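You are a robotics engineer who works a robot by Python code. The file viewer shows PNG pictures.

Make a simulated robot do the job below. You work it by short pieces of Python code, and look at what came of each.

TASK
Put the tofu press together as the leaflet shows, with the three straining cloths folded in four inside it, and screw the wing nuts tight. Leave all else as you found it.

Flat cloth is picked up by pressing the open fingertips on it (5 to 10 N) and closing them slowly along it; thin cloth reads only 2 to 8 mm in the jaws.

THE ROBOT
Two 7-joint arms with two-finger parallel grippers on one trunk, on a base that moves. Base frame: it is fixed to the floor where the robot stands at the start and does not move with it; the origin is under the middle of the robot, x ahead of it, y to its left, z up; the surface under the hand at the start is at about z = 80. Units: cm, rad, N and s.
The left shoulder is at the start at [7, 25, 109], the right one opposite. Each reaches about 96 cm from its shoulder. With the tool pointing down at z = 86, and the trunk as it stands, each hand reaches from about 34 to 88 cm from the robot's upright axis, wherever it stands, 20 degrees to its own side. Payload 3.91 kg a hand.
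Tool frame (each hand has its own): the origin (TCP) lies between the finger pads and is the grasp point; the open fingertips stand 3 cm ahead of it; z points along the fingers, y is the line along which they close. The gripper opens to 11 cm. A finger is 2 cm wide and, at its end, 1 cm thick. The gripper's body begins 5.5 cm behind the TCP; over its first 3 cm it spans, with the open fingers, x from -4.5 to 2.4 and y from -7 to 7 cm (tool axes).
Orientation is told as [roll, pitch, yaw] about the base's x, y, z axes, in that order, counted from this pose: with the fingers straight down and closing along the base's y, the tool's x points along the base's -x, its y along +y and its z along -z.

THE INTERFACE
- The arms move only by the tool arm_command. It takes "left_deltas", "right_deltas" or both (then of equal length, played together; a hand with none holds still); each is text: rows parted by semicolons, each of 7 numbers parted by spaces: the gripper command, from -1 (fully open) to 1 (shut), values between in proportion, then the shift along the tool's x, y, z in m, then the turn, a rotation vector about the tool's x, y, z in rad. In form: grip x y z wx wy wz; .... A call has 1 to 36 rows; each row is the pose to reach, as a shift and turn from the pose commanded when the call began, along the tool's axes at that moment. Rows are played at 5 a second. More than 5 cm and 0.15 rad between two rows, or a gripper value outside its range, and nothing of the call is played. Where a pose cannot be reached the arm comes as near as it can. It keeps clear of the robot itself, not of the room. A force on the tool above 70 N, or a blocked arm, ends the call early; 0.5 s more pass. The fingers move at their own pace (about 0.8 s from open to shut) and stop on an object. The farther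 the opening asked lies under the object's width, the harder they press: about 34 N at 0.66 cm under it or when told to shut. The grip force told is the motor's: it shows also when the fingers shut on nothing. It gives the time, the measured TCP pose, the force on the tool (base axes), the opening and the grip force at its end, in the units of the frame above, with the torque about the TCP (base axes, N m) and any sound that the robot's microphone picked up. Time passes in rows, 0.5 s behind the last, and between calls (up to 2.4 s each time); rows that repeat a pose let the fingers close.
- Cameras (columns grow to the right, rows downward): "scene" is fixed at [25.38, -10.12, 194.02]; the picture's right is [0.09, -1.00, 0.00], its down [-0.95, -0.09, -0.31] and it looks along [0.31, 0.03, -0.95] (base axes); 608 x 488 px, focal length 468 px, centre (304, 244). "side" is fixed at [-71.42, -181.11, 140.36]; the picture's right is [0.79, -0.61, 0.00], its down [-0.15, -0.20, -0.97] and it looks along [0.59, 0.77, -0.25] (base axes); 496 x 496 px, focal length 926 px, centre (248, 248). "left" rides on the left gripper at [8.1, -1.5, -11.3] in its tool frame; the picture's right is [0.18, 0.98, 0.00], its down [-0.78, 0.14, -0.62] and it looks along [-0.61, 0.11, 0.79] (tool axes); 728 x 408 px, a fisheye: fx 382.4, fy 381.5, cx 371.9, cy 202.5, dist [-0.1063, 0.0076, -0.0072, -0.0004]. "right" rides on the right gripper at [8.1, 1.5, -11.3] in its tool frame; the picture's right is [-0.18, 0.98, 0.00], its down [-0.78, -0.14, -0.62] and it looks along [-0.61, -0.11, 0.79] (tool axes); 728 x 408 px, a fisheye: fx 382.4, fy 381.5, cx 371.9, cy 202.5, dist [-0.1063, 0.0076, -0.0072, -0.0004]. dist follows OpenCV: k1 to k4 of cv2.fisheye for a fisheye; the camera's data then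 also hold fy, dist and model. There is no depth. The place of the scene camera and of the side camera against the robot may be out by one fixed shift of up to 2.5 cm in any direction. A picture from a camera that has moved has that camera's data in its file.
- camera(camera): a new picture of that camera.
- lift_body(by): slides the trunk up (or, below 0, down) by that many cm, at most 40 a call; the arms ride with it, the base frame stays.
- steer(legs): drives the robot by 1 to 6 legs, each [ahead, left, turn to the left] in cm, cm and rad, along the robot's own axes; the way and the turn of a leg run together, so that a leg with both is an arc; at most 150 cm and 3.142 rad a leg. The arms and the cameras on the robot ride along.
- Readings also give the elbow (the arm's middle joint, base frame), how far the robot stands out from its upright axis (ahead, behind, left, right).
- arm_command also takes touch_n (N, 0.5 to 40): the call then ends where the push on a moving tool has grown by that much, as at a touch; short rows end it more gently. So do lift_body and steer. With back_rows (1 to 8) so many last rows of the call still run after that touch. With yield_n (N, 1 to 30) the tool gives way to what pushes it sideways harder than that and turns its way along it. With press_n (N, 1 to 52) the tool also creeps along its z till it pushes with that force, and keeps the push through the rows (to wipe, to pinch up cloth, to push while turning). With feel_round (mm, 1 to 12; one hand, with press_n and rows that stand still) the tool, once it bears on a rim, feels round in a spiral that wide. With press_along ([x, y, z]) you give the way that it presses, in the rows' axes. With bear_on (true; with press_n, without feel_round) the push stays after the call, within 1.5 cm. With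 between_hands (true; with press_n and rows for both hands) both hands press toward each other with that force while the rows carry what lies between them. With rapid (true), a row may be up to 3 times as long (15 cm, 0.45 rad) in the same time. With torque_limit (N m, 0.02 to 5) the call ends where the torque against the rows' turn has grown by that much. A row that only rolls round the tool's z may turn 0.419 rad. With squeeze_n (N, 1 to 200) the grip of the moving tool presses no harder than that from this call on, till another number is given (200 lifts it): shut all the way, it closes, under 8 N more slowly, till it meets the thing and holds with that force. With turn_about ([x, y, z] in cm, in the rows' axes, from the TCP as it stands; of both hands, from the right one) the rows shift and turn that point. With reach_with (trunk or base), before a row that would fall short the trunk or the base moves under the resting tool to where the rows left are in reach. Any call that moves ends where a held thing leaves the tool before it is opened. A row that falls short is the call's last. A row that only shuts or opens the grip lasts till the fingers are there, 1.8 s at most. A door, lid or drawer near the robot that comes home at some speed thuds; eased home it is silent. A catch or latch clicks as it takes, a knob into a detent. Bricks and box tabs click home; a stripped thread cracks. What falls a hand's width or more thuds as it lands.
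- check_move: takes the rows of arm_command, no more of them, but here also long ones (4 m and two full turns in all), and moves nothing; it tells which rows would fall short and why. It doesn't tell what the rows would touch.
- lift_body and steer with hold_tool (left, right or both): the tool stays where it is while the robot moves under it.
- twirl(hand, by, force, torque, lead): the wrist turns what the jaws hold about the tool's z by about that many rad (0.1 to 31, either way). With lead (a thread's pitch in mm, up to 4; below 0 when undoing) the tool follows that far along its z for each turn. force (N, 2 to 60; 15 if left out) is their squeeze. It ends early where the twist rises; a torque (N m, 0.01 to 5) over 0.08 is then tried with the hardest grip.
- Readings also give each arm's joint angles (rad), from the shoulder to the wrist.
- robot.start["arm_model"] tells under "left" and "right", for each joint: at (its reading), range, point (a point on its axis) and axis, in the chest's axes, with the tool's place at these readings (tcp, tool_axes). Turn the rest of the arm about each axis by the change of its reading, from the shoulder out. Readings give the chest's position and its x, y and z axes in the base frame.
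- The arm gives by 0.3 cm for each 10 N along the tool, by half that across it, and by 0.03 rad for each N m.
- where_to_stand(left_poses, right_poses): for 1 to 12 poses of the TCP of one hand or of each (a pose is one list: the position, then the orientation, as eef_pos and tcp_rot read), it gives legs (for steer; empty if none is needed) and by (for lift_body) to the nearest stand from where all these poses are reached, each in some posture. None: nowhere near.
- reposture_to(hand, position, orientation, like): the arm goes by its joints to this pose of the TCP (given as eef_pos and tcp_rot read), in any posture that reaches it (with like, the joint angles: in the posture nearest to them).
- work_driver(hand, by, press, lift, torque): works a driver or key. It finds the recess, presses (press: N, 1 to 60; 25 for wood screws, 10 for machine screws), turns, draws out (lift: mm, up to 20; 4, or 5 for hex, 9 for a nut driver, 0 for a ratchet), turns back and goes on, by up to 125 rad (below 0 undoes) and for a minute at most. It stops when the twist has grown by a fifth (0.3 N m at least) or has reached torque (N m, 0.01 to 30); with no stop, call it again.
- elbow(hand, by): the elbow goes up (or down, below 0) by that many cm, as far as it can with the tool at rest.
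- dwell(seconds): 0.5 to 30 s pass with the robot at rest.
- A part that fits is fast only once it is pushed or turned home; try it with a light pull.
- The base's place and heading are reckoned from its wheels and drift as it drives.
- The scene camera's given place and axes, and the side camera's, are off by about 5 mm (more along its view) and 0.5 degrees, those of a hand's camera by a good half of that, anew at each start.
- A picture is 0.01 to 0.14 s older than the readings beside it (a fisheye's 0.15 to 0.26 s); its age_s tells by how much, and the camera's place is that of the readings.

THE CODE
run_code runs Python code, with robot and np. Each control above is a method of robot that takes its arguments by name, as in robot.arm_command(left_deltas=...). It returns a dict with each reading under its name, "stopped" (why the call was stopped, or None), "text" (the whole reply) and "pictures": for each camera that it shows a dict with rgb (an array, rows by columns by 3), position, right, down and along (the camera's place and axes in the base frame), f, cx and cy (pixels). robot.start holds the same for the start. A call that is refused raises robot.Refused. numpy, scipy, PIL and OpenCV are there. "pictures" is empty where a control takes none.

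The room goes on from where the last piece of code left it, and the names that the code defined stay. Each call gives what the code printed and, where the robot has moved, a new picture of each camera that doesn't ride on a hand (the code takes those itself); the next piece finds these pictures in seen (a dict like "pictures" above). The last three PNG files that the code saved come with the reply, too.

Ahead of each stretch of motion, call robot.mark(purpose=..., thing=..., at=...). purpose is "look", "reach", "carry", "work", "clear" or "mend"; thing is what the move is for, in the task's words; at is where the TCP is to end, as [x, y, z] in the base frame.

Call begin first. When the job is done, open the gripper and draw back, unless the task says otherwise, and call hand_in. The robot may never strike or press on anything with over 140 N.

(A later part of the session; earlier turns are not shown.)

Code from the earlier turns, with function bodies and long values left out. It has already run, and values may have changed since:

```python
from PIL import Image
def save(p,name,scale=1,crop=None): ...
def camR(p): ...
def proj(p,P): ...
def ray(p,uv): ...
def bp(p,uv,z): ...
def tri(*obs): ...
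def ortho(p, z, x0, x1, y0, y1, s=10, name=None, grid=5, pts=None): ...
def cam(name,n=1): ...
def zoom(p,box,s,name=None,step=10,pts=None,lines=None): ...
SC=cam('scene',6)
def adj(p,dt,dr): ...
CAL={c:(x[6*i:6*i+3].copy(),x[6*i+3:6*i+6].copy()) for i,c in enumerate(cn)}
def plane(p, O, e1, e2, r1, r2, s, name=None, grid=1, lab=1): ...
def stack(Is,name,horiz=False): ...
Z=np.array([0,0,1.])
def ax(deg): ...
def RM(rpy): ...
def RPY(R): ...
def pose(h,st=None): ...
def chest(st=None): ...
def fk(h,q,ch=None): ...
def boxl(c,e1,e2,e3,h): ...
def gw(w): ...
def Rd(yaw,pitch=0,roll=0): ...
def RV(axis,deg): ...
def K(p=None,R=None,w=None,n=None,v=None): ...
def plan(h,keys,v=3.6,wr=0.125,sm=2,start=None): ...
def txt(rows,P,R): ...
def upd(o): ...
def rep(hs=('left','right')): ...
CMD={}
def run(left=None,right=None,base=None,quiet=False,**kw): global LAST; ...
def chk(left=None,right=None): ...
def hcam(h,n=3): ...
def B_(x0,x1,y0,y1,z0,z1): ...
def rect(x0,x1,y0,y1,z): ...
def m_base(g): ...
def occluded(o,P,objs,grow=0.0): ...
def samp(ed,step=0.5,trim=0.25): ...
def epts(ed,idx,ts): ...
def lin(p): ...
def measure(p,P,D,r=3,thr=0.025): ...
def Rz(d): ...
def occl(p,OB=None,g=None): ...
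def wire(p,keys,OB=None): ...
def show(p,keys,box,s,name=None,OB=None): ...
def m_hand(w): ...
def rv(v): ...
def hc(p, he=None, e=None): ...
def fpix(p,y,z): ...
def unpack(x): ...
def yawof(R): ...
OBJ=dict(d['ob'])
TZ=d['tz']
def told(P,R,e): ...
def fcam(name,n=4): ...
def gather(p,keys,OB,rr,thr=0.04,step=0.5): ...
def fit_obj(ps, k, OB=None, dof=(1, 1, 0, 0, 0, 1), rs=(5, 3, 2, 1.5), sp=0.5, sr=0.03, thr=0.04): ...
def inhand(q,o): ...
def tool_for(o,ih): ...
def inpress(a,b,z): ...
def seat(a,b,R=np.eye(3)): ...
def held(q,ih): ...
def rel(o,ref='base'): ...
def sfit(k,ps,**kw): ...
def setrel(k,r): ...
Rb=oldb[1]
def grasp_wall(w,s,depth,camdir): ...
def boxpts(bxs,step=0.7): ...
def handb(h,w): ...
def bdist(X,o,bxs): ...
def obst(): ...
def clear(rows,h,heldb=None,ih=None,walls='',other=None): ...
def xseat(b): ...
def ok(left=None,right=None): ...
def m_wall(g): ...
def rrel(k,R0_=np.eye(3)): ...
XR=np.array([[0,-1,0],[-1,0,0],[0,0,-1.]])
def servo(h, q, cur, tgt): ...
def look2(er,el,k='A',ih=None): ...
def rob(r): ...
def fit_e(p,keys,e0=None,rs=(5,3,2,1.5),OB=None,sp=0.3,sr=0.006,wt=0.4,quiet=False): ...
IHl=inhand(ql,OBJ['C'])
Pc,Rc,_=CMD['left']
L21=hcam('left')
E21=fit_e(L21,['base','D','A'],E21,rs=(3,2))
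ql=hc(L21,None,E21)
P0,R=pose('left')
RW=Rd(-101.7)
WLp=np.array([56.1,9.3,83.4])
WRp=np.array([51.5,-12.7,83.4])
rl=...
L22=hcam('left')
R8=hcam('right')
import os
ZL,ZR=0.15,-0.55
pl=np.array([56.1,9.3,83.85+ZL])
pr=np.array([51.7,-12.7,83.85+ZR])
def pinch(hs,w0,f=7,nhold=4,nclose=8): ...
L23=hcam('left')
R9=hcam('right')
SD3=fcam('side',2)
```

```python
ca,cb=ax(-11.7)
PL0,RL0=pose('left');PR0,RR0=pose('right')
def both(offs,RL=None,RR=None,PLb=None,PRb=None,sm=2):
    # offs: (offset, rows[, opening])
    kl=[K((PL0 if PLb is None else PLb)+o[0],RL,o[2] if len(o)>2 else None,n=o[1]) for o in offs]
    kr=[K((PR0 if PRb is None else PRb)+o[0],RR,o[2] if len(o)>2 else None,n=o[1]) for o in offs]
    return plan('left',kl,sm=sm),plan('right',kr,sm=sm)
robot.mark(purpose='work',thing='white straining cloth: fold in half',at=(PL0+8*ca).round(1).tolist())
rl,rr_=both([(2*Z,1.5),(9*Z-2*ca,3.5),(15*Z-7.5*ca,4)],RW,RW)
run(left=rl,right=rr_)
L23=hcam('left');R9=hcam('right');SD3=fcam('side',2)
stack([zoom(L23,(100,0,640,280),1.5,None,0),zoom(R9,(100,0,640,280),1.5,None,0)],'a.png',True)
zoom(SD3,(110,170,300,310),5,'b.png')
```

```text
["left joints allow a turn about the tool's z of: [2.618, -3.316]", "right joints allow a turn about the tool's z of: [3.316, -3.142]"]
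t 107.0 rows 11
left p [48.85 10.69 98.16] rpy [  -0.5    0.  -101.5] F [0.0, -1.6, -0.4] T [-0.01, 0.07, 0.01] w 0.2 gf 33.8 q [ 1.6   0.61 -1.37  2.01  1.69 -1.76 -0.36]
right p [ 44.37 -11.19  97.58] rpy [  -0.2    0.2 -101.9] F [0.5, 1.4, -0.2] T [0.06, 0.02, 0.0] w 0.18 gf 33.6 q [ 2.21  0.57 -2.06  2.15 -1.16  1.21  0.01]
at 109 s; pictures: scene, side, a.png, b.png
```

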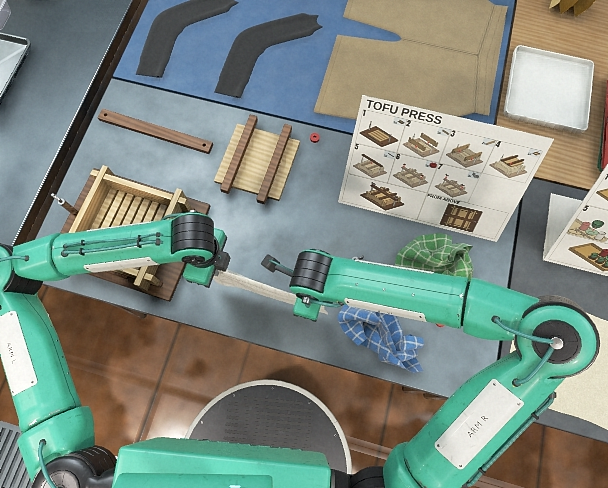

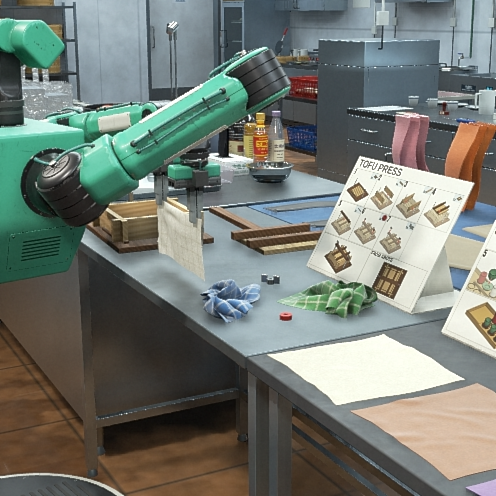

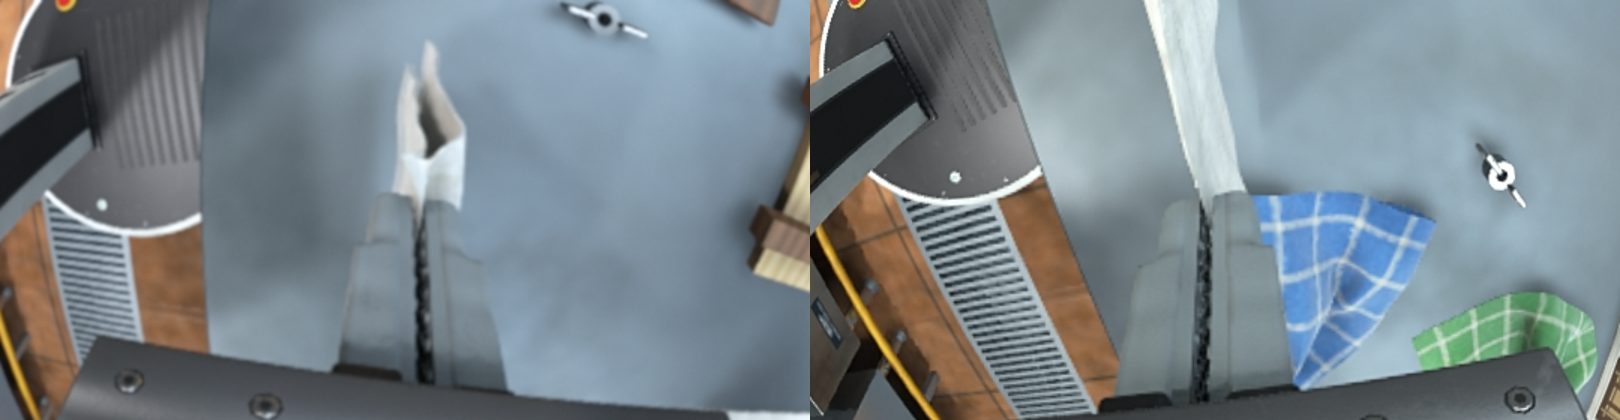

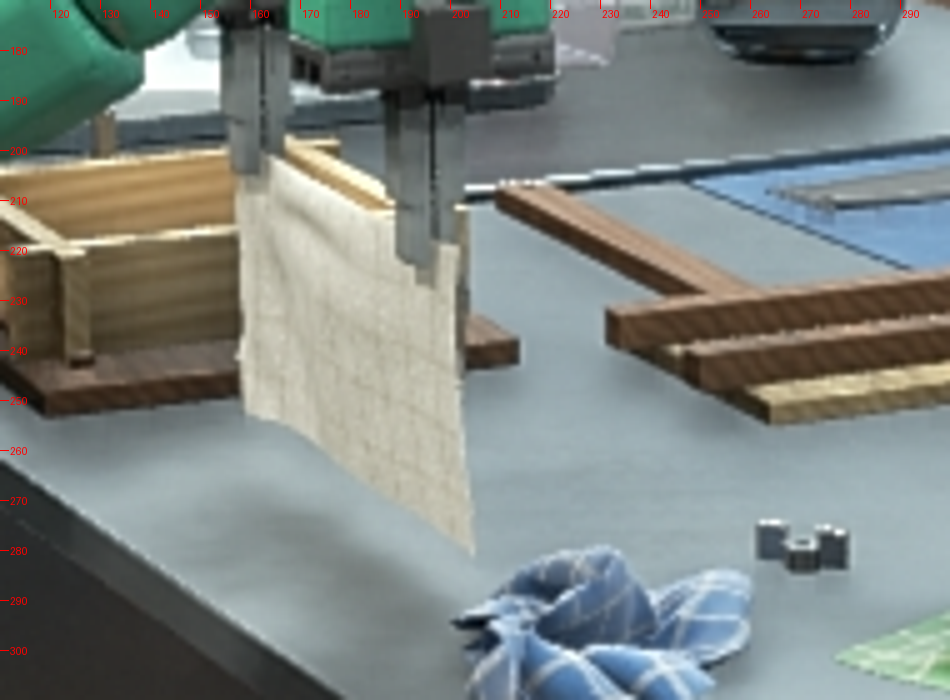

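```python
ZO={'left':0.2,'right':-0.4}   # told z minus true z, from the touches
def tipK(h,tip,R,w=None,n=None,v=None):
    t=np.array(tip,float);t[2]+=TZ+ZO[h];return K(t-3*R[:,2],R,w,n,v)
def lean(R,dirv,deg): return RV(np.cross(Z,dirv),deg)@R   # wrist leans toward dirv
def flat(P): return np.array([P[0],P[1],0.])
def laykeys(h,P0,R0_,dirv,path):
    return [tipK(h,flat(P0)+dirv*s+Z*z,lean(R0_,dirv,t),w,n) for s,z,t,w,n in path]
path=[(1.5,12.8,0,None,2),(5,10.2,5,None,2),(13.5,2.8,20,None,5),(16,1.3,25,None,2)]
PL0,RL0=pose('left');PR0,RR0=pose('right')
rl=plan('left',laykeys('left',PL0-0.2*cb,RW,ca,path));rr_=plan('right',laykeys('right',PR0+0.2*cb,RW,ca,path))
clear(rl,'left',walls='ABD');clear(rr_,'right')
assert ok(rl,rr_)
run(left=rl,right=rr_)
L23=hcam('left',1);R9=hcam('right',1)
def release(h,w=2.4,back=4,then=()):
    P,R=pose(h);return [(P,R,gw(w))]*2+plan(h,[K(P-back*R[:,2],v=2.2),*then],start=(P,R,gw(w)))
stack([zoom(L23,(60,0,600,280),1.5,None,0),zoom(R9,(60,0,600,280),1.5,None,0)],'a.png',True)
```

```text
{'hand-table': (1.1, 12)}
{'hand-table': (0.5, 12)}
["left joints allow a turn about the tool's z of: [1.92, -4.014]", "right joints allow a turn about the tool's z of: [3.84, -2.443]"]
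t 111.8 rows 13
left p [65.78  6.95 84.48] rpy [ -25.1    0.  -102. ] F [0.5, -0.6, 0.5] T [0.06, 0.01, 0.0] w 0.2 gf 33.8 q [ 1.45  0.2  -1.52  1.01  1.71 -1.88 -0.93]
right p [ 61.38 -14.57  83.95] rpy [ -25.    -0.2 -101.5] F [0.2, -0.1, 0.0] T [0.02, 0.0, -0.01] w 0.18 gf 32.9 q [ 1.76  0.43 -2.09  1.34 -0.92  1.44 -0.65]
at 112 s; pictures: scene, side, a.png
```

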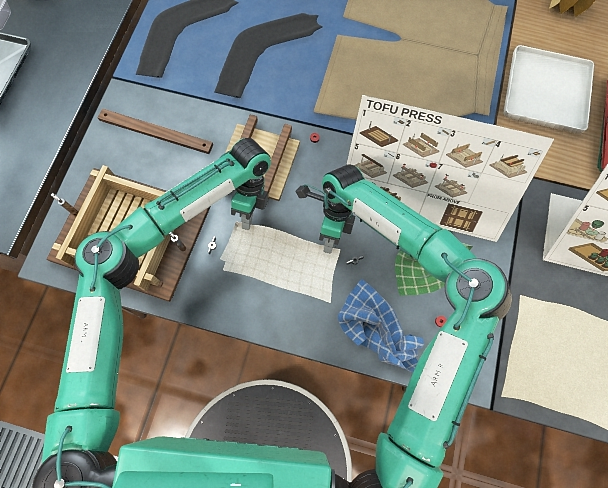

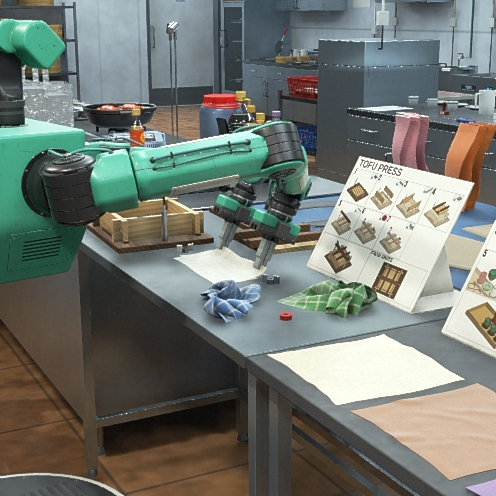

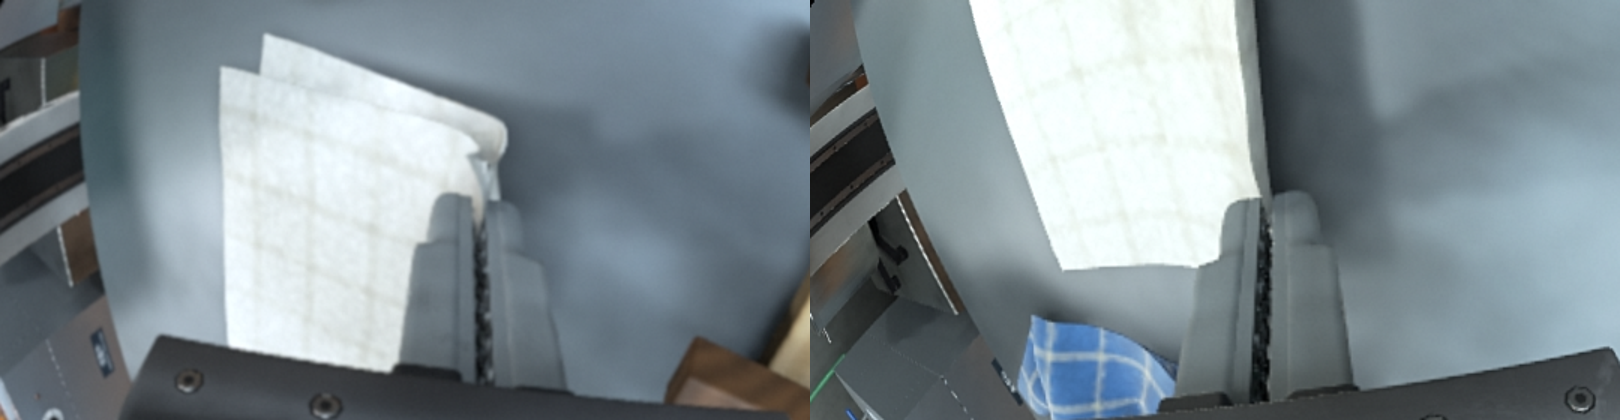

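```python
robot.mark(purpose='reach',thing='white straining cloth, middle of the strip',at=[55.8,-2.5,83.4])
rl=release('left',2.4,4,[K([61,4,93],Rd(-70)),K([55.5,-2.3,95],Rd(-11.7),6)])
rr_=release('right',2.4,4,[K([56,-20,95],Rd(-75)),K([38,-30,101],Rd(-5),4)])
clear(rl,'left',walls='ABD',other=rr_);assert ok(rl,rr_)
run(left=rl,right=rr_)
L24=hcam('left');R10=hcam('right');SC4=fcam('scene');SD4=fcam('side')
EL=np.array([0,0,-0.2,0,0,0]);ER=np.array([-.2,.1,.45,0,0,0])
ortho(hc(L24,None,EL),80.6,42,72,-22,18,22,'a.png');ortho(SC4,80.6,42,72,-22,18,22,'b.png')
stack([Image.open('a.png'),Image.open('b.png')],'a.png',True)
zoom(R10,(100,0,640,280),3,'b.png',20)
zoom(SD4,(150,220,400,340),6,'c.png')
```

```text
{'hand-table': (0.6, 1)}
["left joints allow a turn about the tool's z of: [4.189, -1.745]", "right joints allow a turn about the tool's z of: [5.061, -1.047]"]
t 117.8 rows 21
left p [55.45 -2.35 94.96] rpy [  0.1   0.  -11.7] F [0.7, -0.5, -0.1] T [0.07, 0.1, 0.01] w 5.89 gf 0.1 q [ 1.67  0.27 -1.56  1.64  1.66 -1.6   1.17]
right p [ 37.88 -29.9  100.9 ] rpy [ 0.   0.1 -5.2] F [0.6, 0.0, -0.1] T [0.0, 0.08, 0.0] w 3.98 gf 0.1 q [ 2.26  1.22 -1.96  2.37 -1.22  1.6  -1.94]
at 118 s; pictures: scene, side, a.png, b.png, c.png
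```

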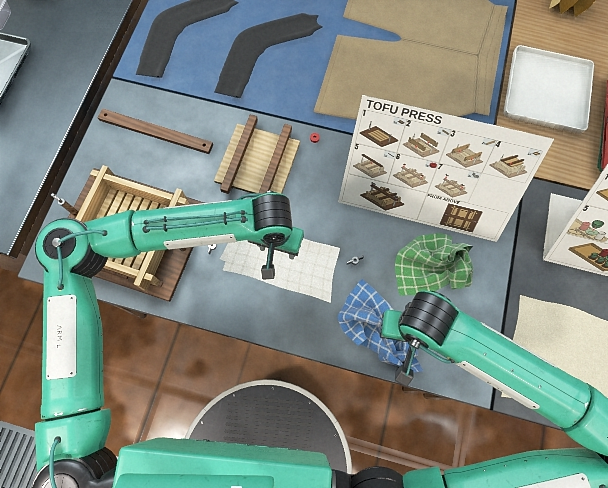

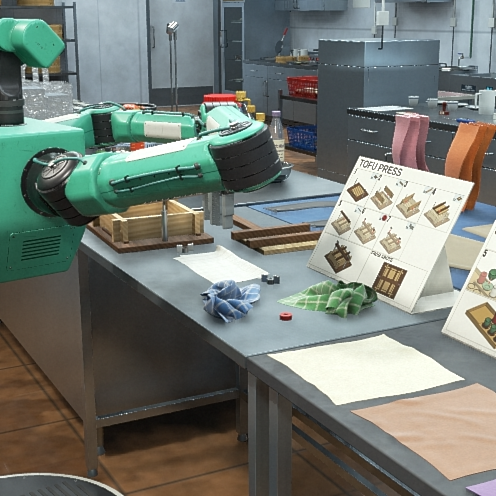

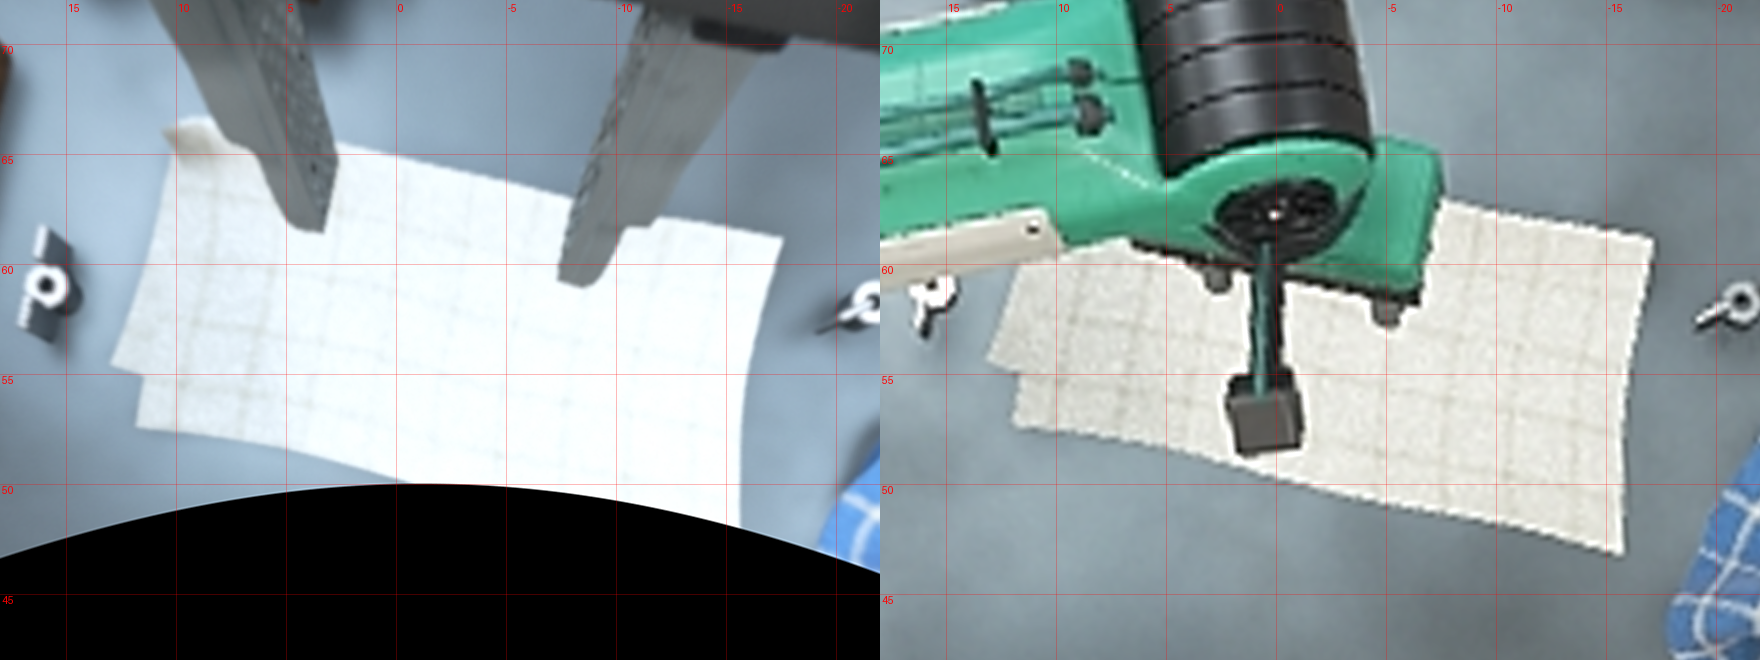

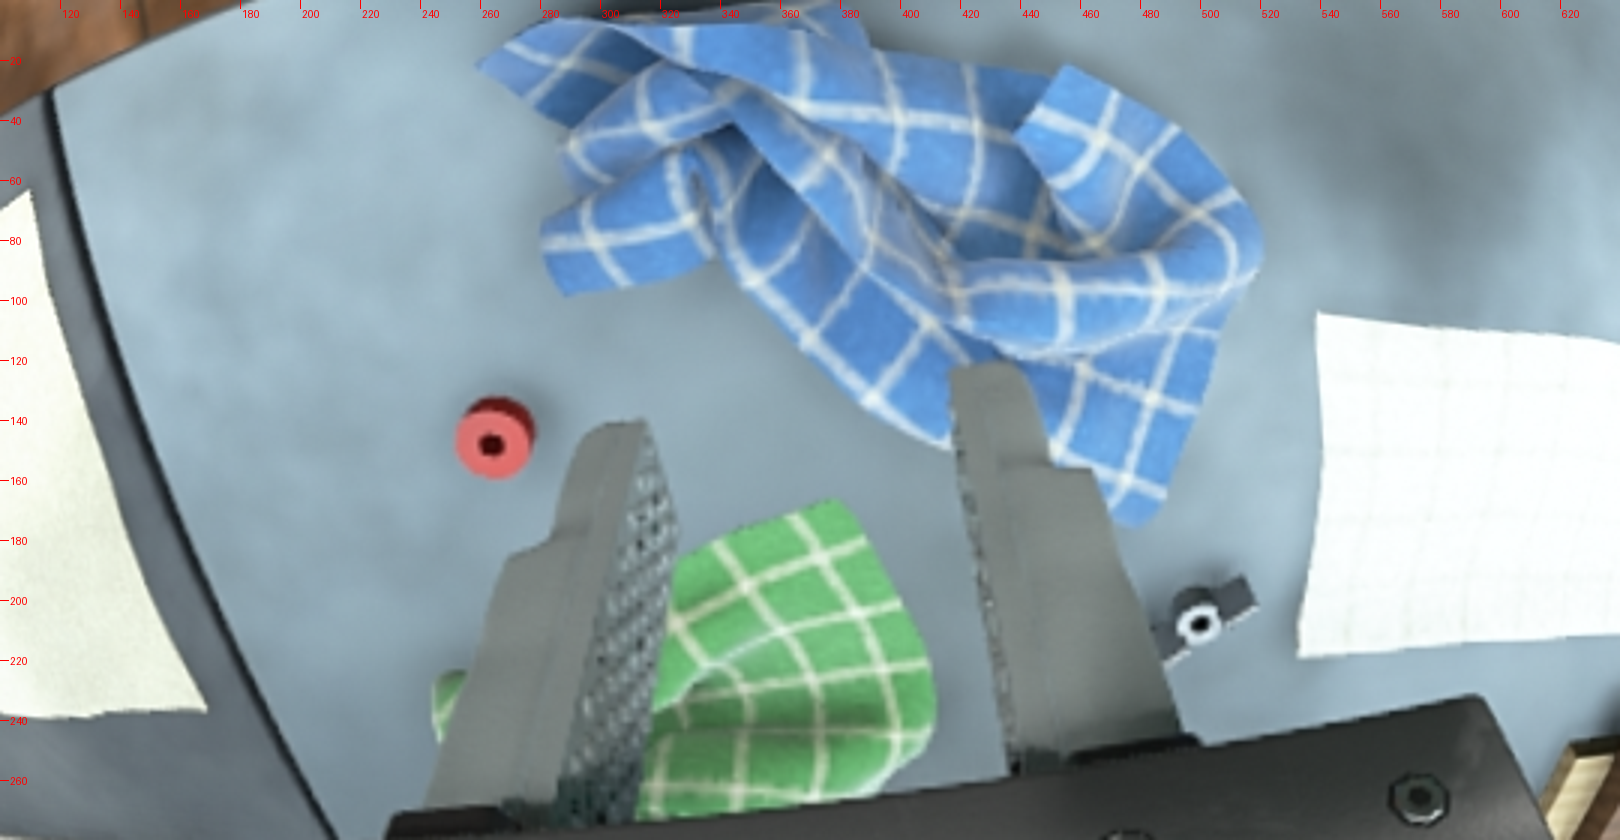

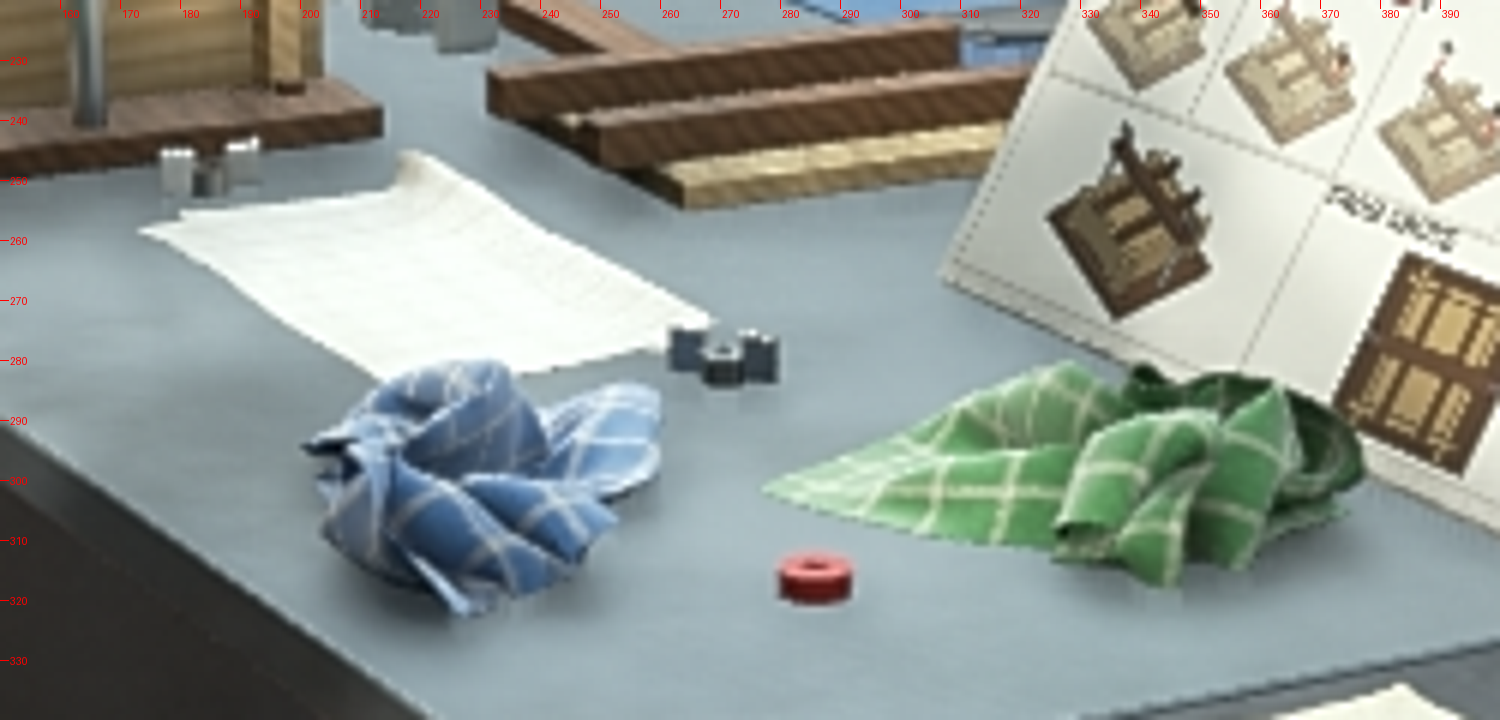

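```python
RW2=Rd(-11.3)
run(left=plan('left',[tipK('left',[56.9,-2.5,3],RW2,7,n=3),tipK('left',[56.9,-2.5,0.8],RW2,7,n=1.5)]))
robot.mark(purpose='work',thing='white straining cloth: pinch the strip for the second fold',at=[56.9,-2.5,83.5])
pinch(['left'],7,9,4,10)
L25=hcam('left',1);SD4=fcam('side',1)
stack([zoom(L25,(100,0,640,280),1.6,None,0),zoom(SD4,(160,220,290,295),6)],'a.png',True)
```

```text
["left joints allow a turn about the tool's z of: [4.014, -1.92]"]
t 119.4 rows 7
left p [56.98 -2.53 84.35] rpy [  0.   -0.2 -11.2] F [0.2, 0.0, 0.1] T [0.0, 0.03, 0.01] w 6.89 gf 0.0 q [ 1.53  0.25 -1.66  1.59  1.52 -1.47  1.15]
["left joints allow a turn about the tool's z of: [4.014, -1.92]"]
t 124.8 rows 16
left p [56.99 -2.58 83.48] rpy [ -0.1  -0.3 -11.1] F [0.0, 1.5, 10.9] T [0.01, 0.08, 0.01] w 0.23 gf 33.1 q [ 1.51  0.25 -1.66  1.58  1.51 -1.47  1.15]
at 125 s; pictures: scene, side, a.png
```

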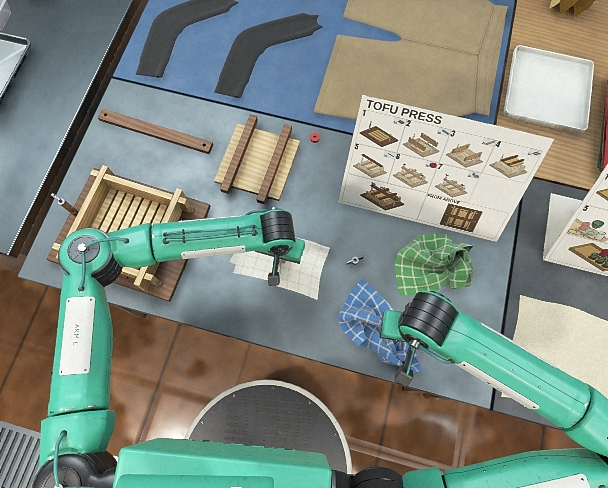

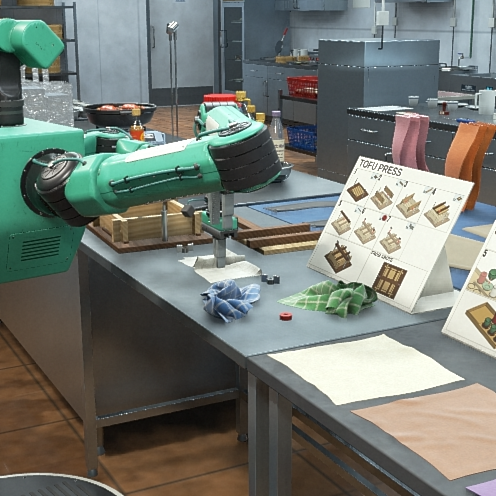

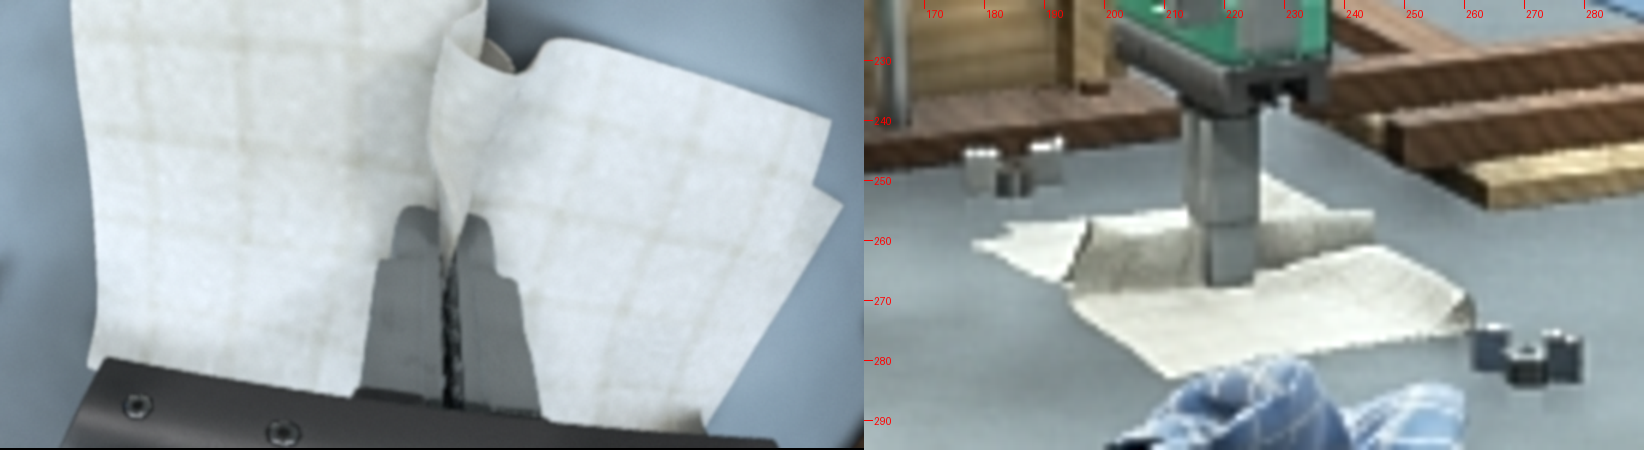

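```python
robot.mark(purpose='carry',thing='white straining cloth, folded in four',at=inpress(5.5,0,5.5).round(1).tolist())
run(left=plan('left',[tipK('left',[56.9,-2.5,2],RW2,n=1.5),tipK('left',[56.9,-2.5,9],RW2,n=3.5),tipK('left',[56,-1.5,17],Rd(-20),n=3.5)]))
L25=hcam('left',1);SD4=fcam('side',1);R11=hcam('right',1)
stack([zoom(L25,(100,0,640,280),1.6,None,0),zoom(SD4,(160,180,290,295),5)],'a.png',True)
```

```text
["left joints allow a turn about the tool's z of: [4.014, -2.618]"]
t 127.4 rows 11
left p [ 55.98  -1.52 100.03] rpy [  0.2   0.3 -20.1] F [0.5, -0.1, -0.3] T [0.0, 0.07, 0.03] w 0.23 gf 32.8 q [ 1.72  0.27 -1.49  1.61  1.72 -1.69  1.  ]
at 129 s; pictures: scene, side, a.png
```

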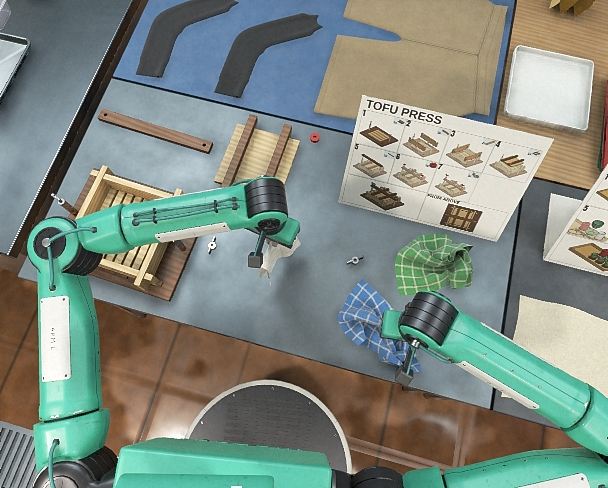

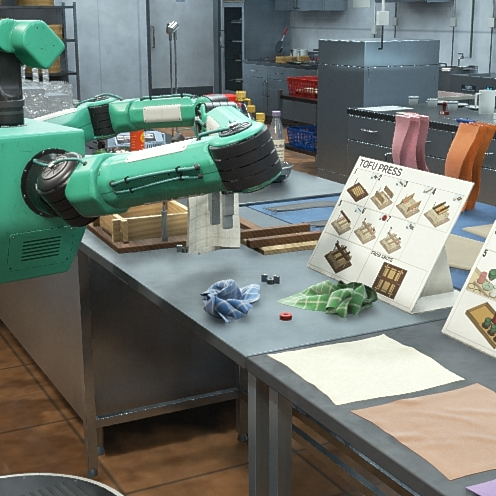

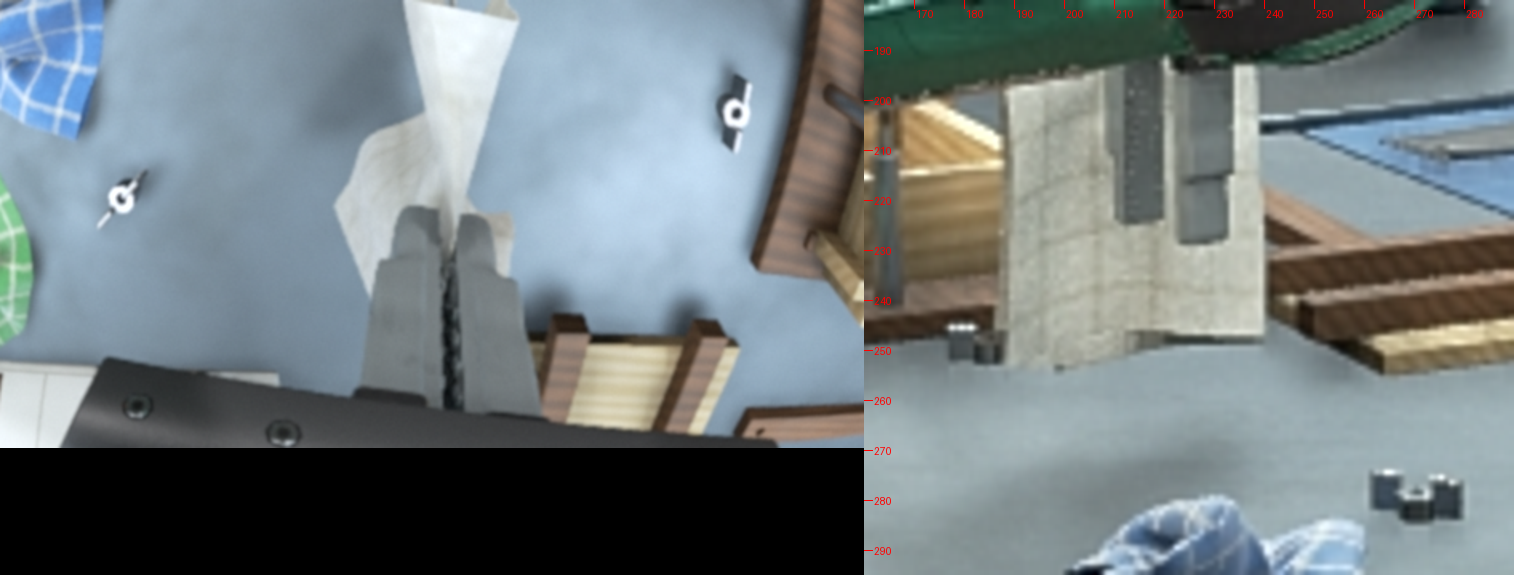

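```python
pa,pb=Rb[:,0],Rb[:,1];RP=Rd(-103.36)
def pt(a,b,z): return flat(inpress(a,b,0))+Z*z
def layin(floor,L=12.0,b=0.0,aend=5.6):
    return [tipK('left',pt(-6.3,b,floor+L+1.0),RP,n=3),tipK('left',pt(-5,b,floor+L-0.8),RP,n=1.5),tipK('left',pt(-1.3,b,floor+L-4),lean(RP,pa,3),n=2.5),
            tipK('left',pt(aend-1.6,b,floor+2.9),lean(RP,pa,9),n=4),tipK('left',pt(aend,b,floor+1.3),lean(RP,pa,10),n=1.5)]
rl=plan('left',[tipK('left',[52,7,23],Rd(-60),n=6),tipK('left',pt(-7.5,-15,24),Rd(-98),n=6),tipK('left',pt(-6.5,-3,23.5),RP,n=4),tipK('left',pt(-6.3,0,21),RP,n=2)]+layin(2.95))
clear(rl,'left',walls='ABCD');assert ok(rl)
run(left=rl)
L25=hcam('left',1);SC4=fcam('scene',2)
stack([zoom(L25,(60,0,600,280),1.8,None,0),zoom(SC4,(50,160,210,300),4)],'a.png',True)
```

```text
{'hand-B': (1.7, 32), 'hand-table': (4.3, 32)}
["left joints allow a turn about the tool's z of: [1.745, -4.189]"]
t 135.5 rows 33
left p [66.38 35.57 87.57] rpy [  -9.9   -0.2 -103.2] F [0.8, -0.1, 0.6] T [0.0, 0.11, 0.03] w 0.23 gf 32.7 q [ 1.53  0.8  -1.56  1.33  1.6  -1.7  -1.26]
at 136 s; pictures: scene, side, a.png
```

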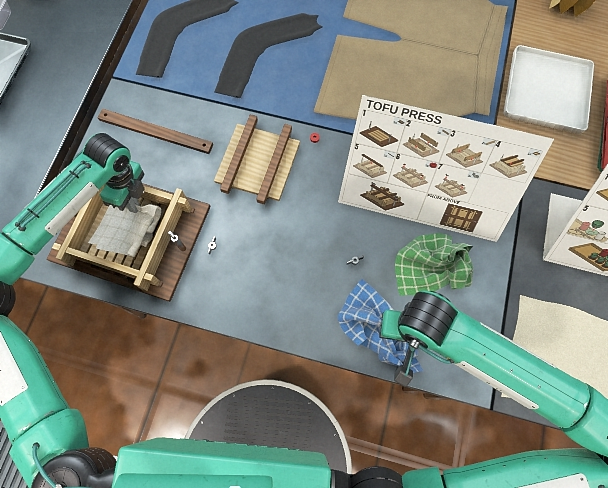

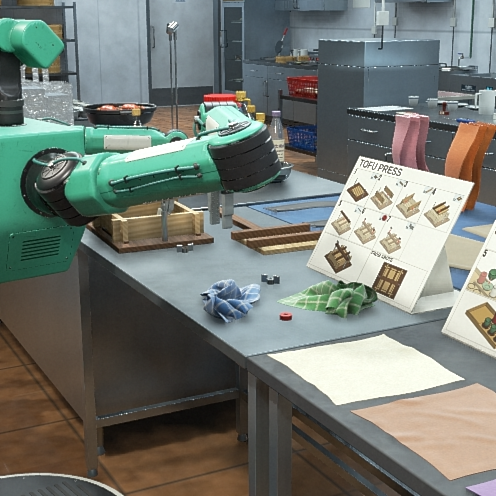

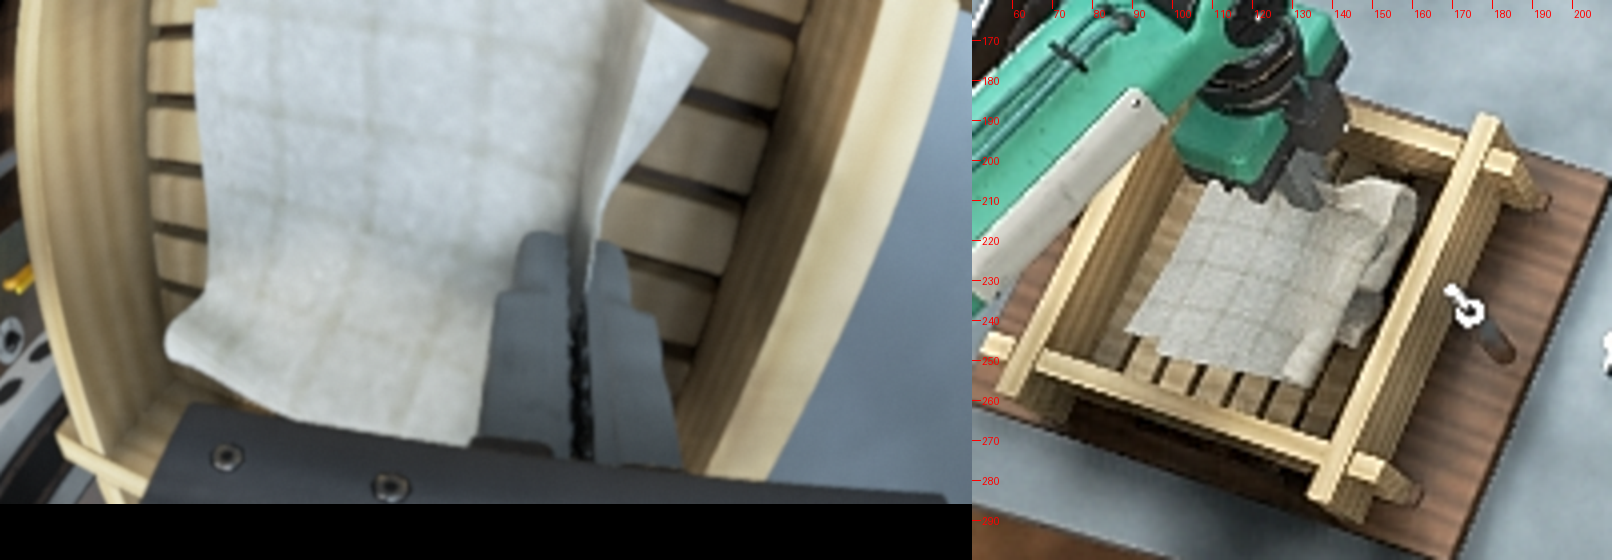

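```python
robot.mark(purpose='clear',thing='white straining cloth',at=[60,37,99])
rl=release('left',2.2,5,[K(pt(2,1,TZ+19),RP,3.5)])
run(left=rl)
L26=hcam('left');SC4=fcam('scene');SD4=fcam('side',2)
E26=fit_e(L26,['A','B','C','D'],EL,rs=(4,3,2));c=OBJ['base'][0]
stack([plane(hc(L26,None,E26),c+[0,0,2],-pb,pa,(-12,12),(-12,12),33,None,1,2),plane(SC4,c+[0,0,2],-pb,pa,(-12,12),(-12,12),33,None,1,2)],'a.png',True)
```

```text
["left joints allow a turn about the tool's z of: [1.745, -4.189]"]
t 138.0 rows 9
left p [62.61 37.33 99.23] rpy [   0.3    0.2 -103.2] F [0.5, 0.2, -0.1] T [-0.02, 0.07, 0.0] w 3.35 gf 0.0 q [ 1.66  0.96 -1.46  1.57  1.62 -1.75 -1.19]
e [-0.04 -0.18 -0.3 ] [-0.06  0.27  0.07] n 214 med px 0.19
at 138 s; pictures: scene, side, a.png
```

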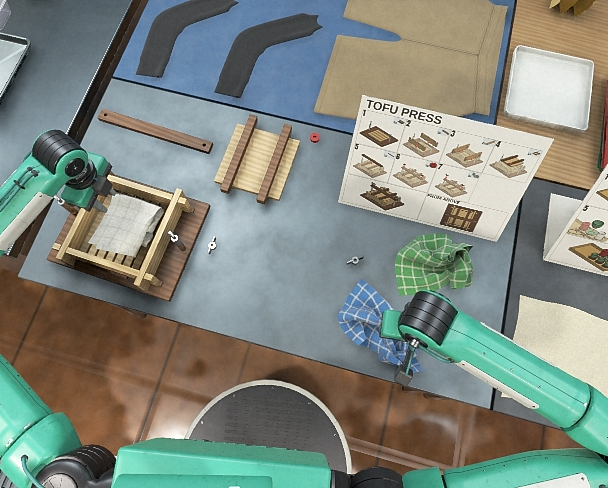

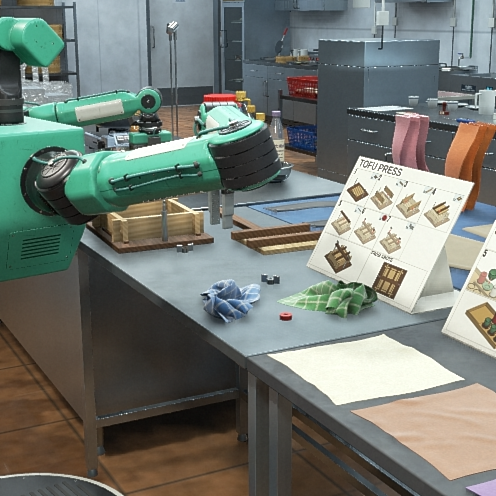

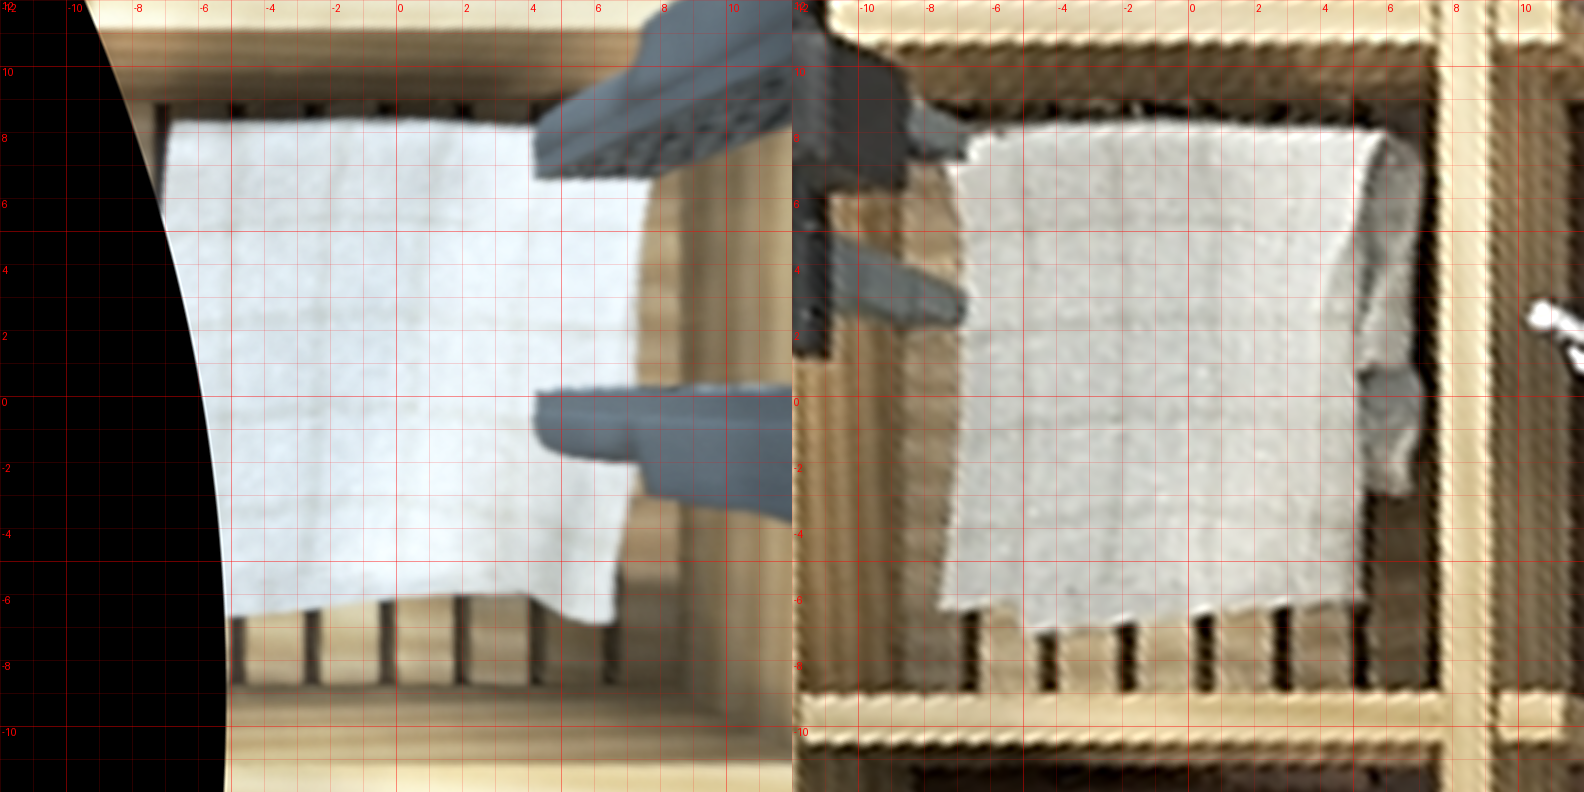

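```python
SC4=fcam('scene',12);SD4=fcam('side',8);R12=hcam('right',4)
stack([zoom(SC4,(110,195,175,265),10),zoom(adj(SC,*CAL['sc']),(330,270,435,380),7)],'a.png',True)
zoom(SD4,(190,270,270,330),14,'b.png',5)
r10=hc(R12,None,ER)
stack([zoom(r10,(245,0,385,120),6),zoom(r10,(410,0,540,190),6)],'c.png',True)
```

```text
at 138 s; pictures: a.png, b.png, c.png
```

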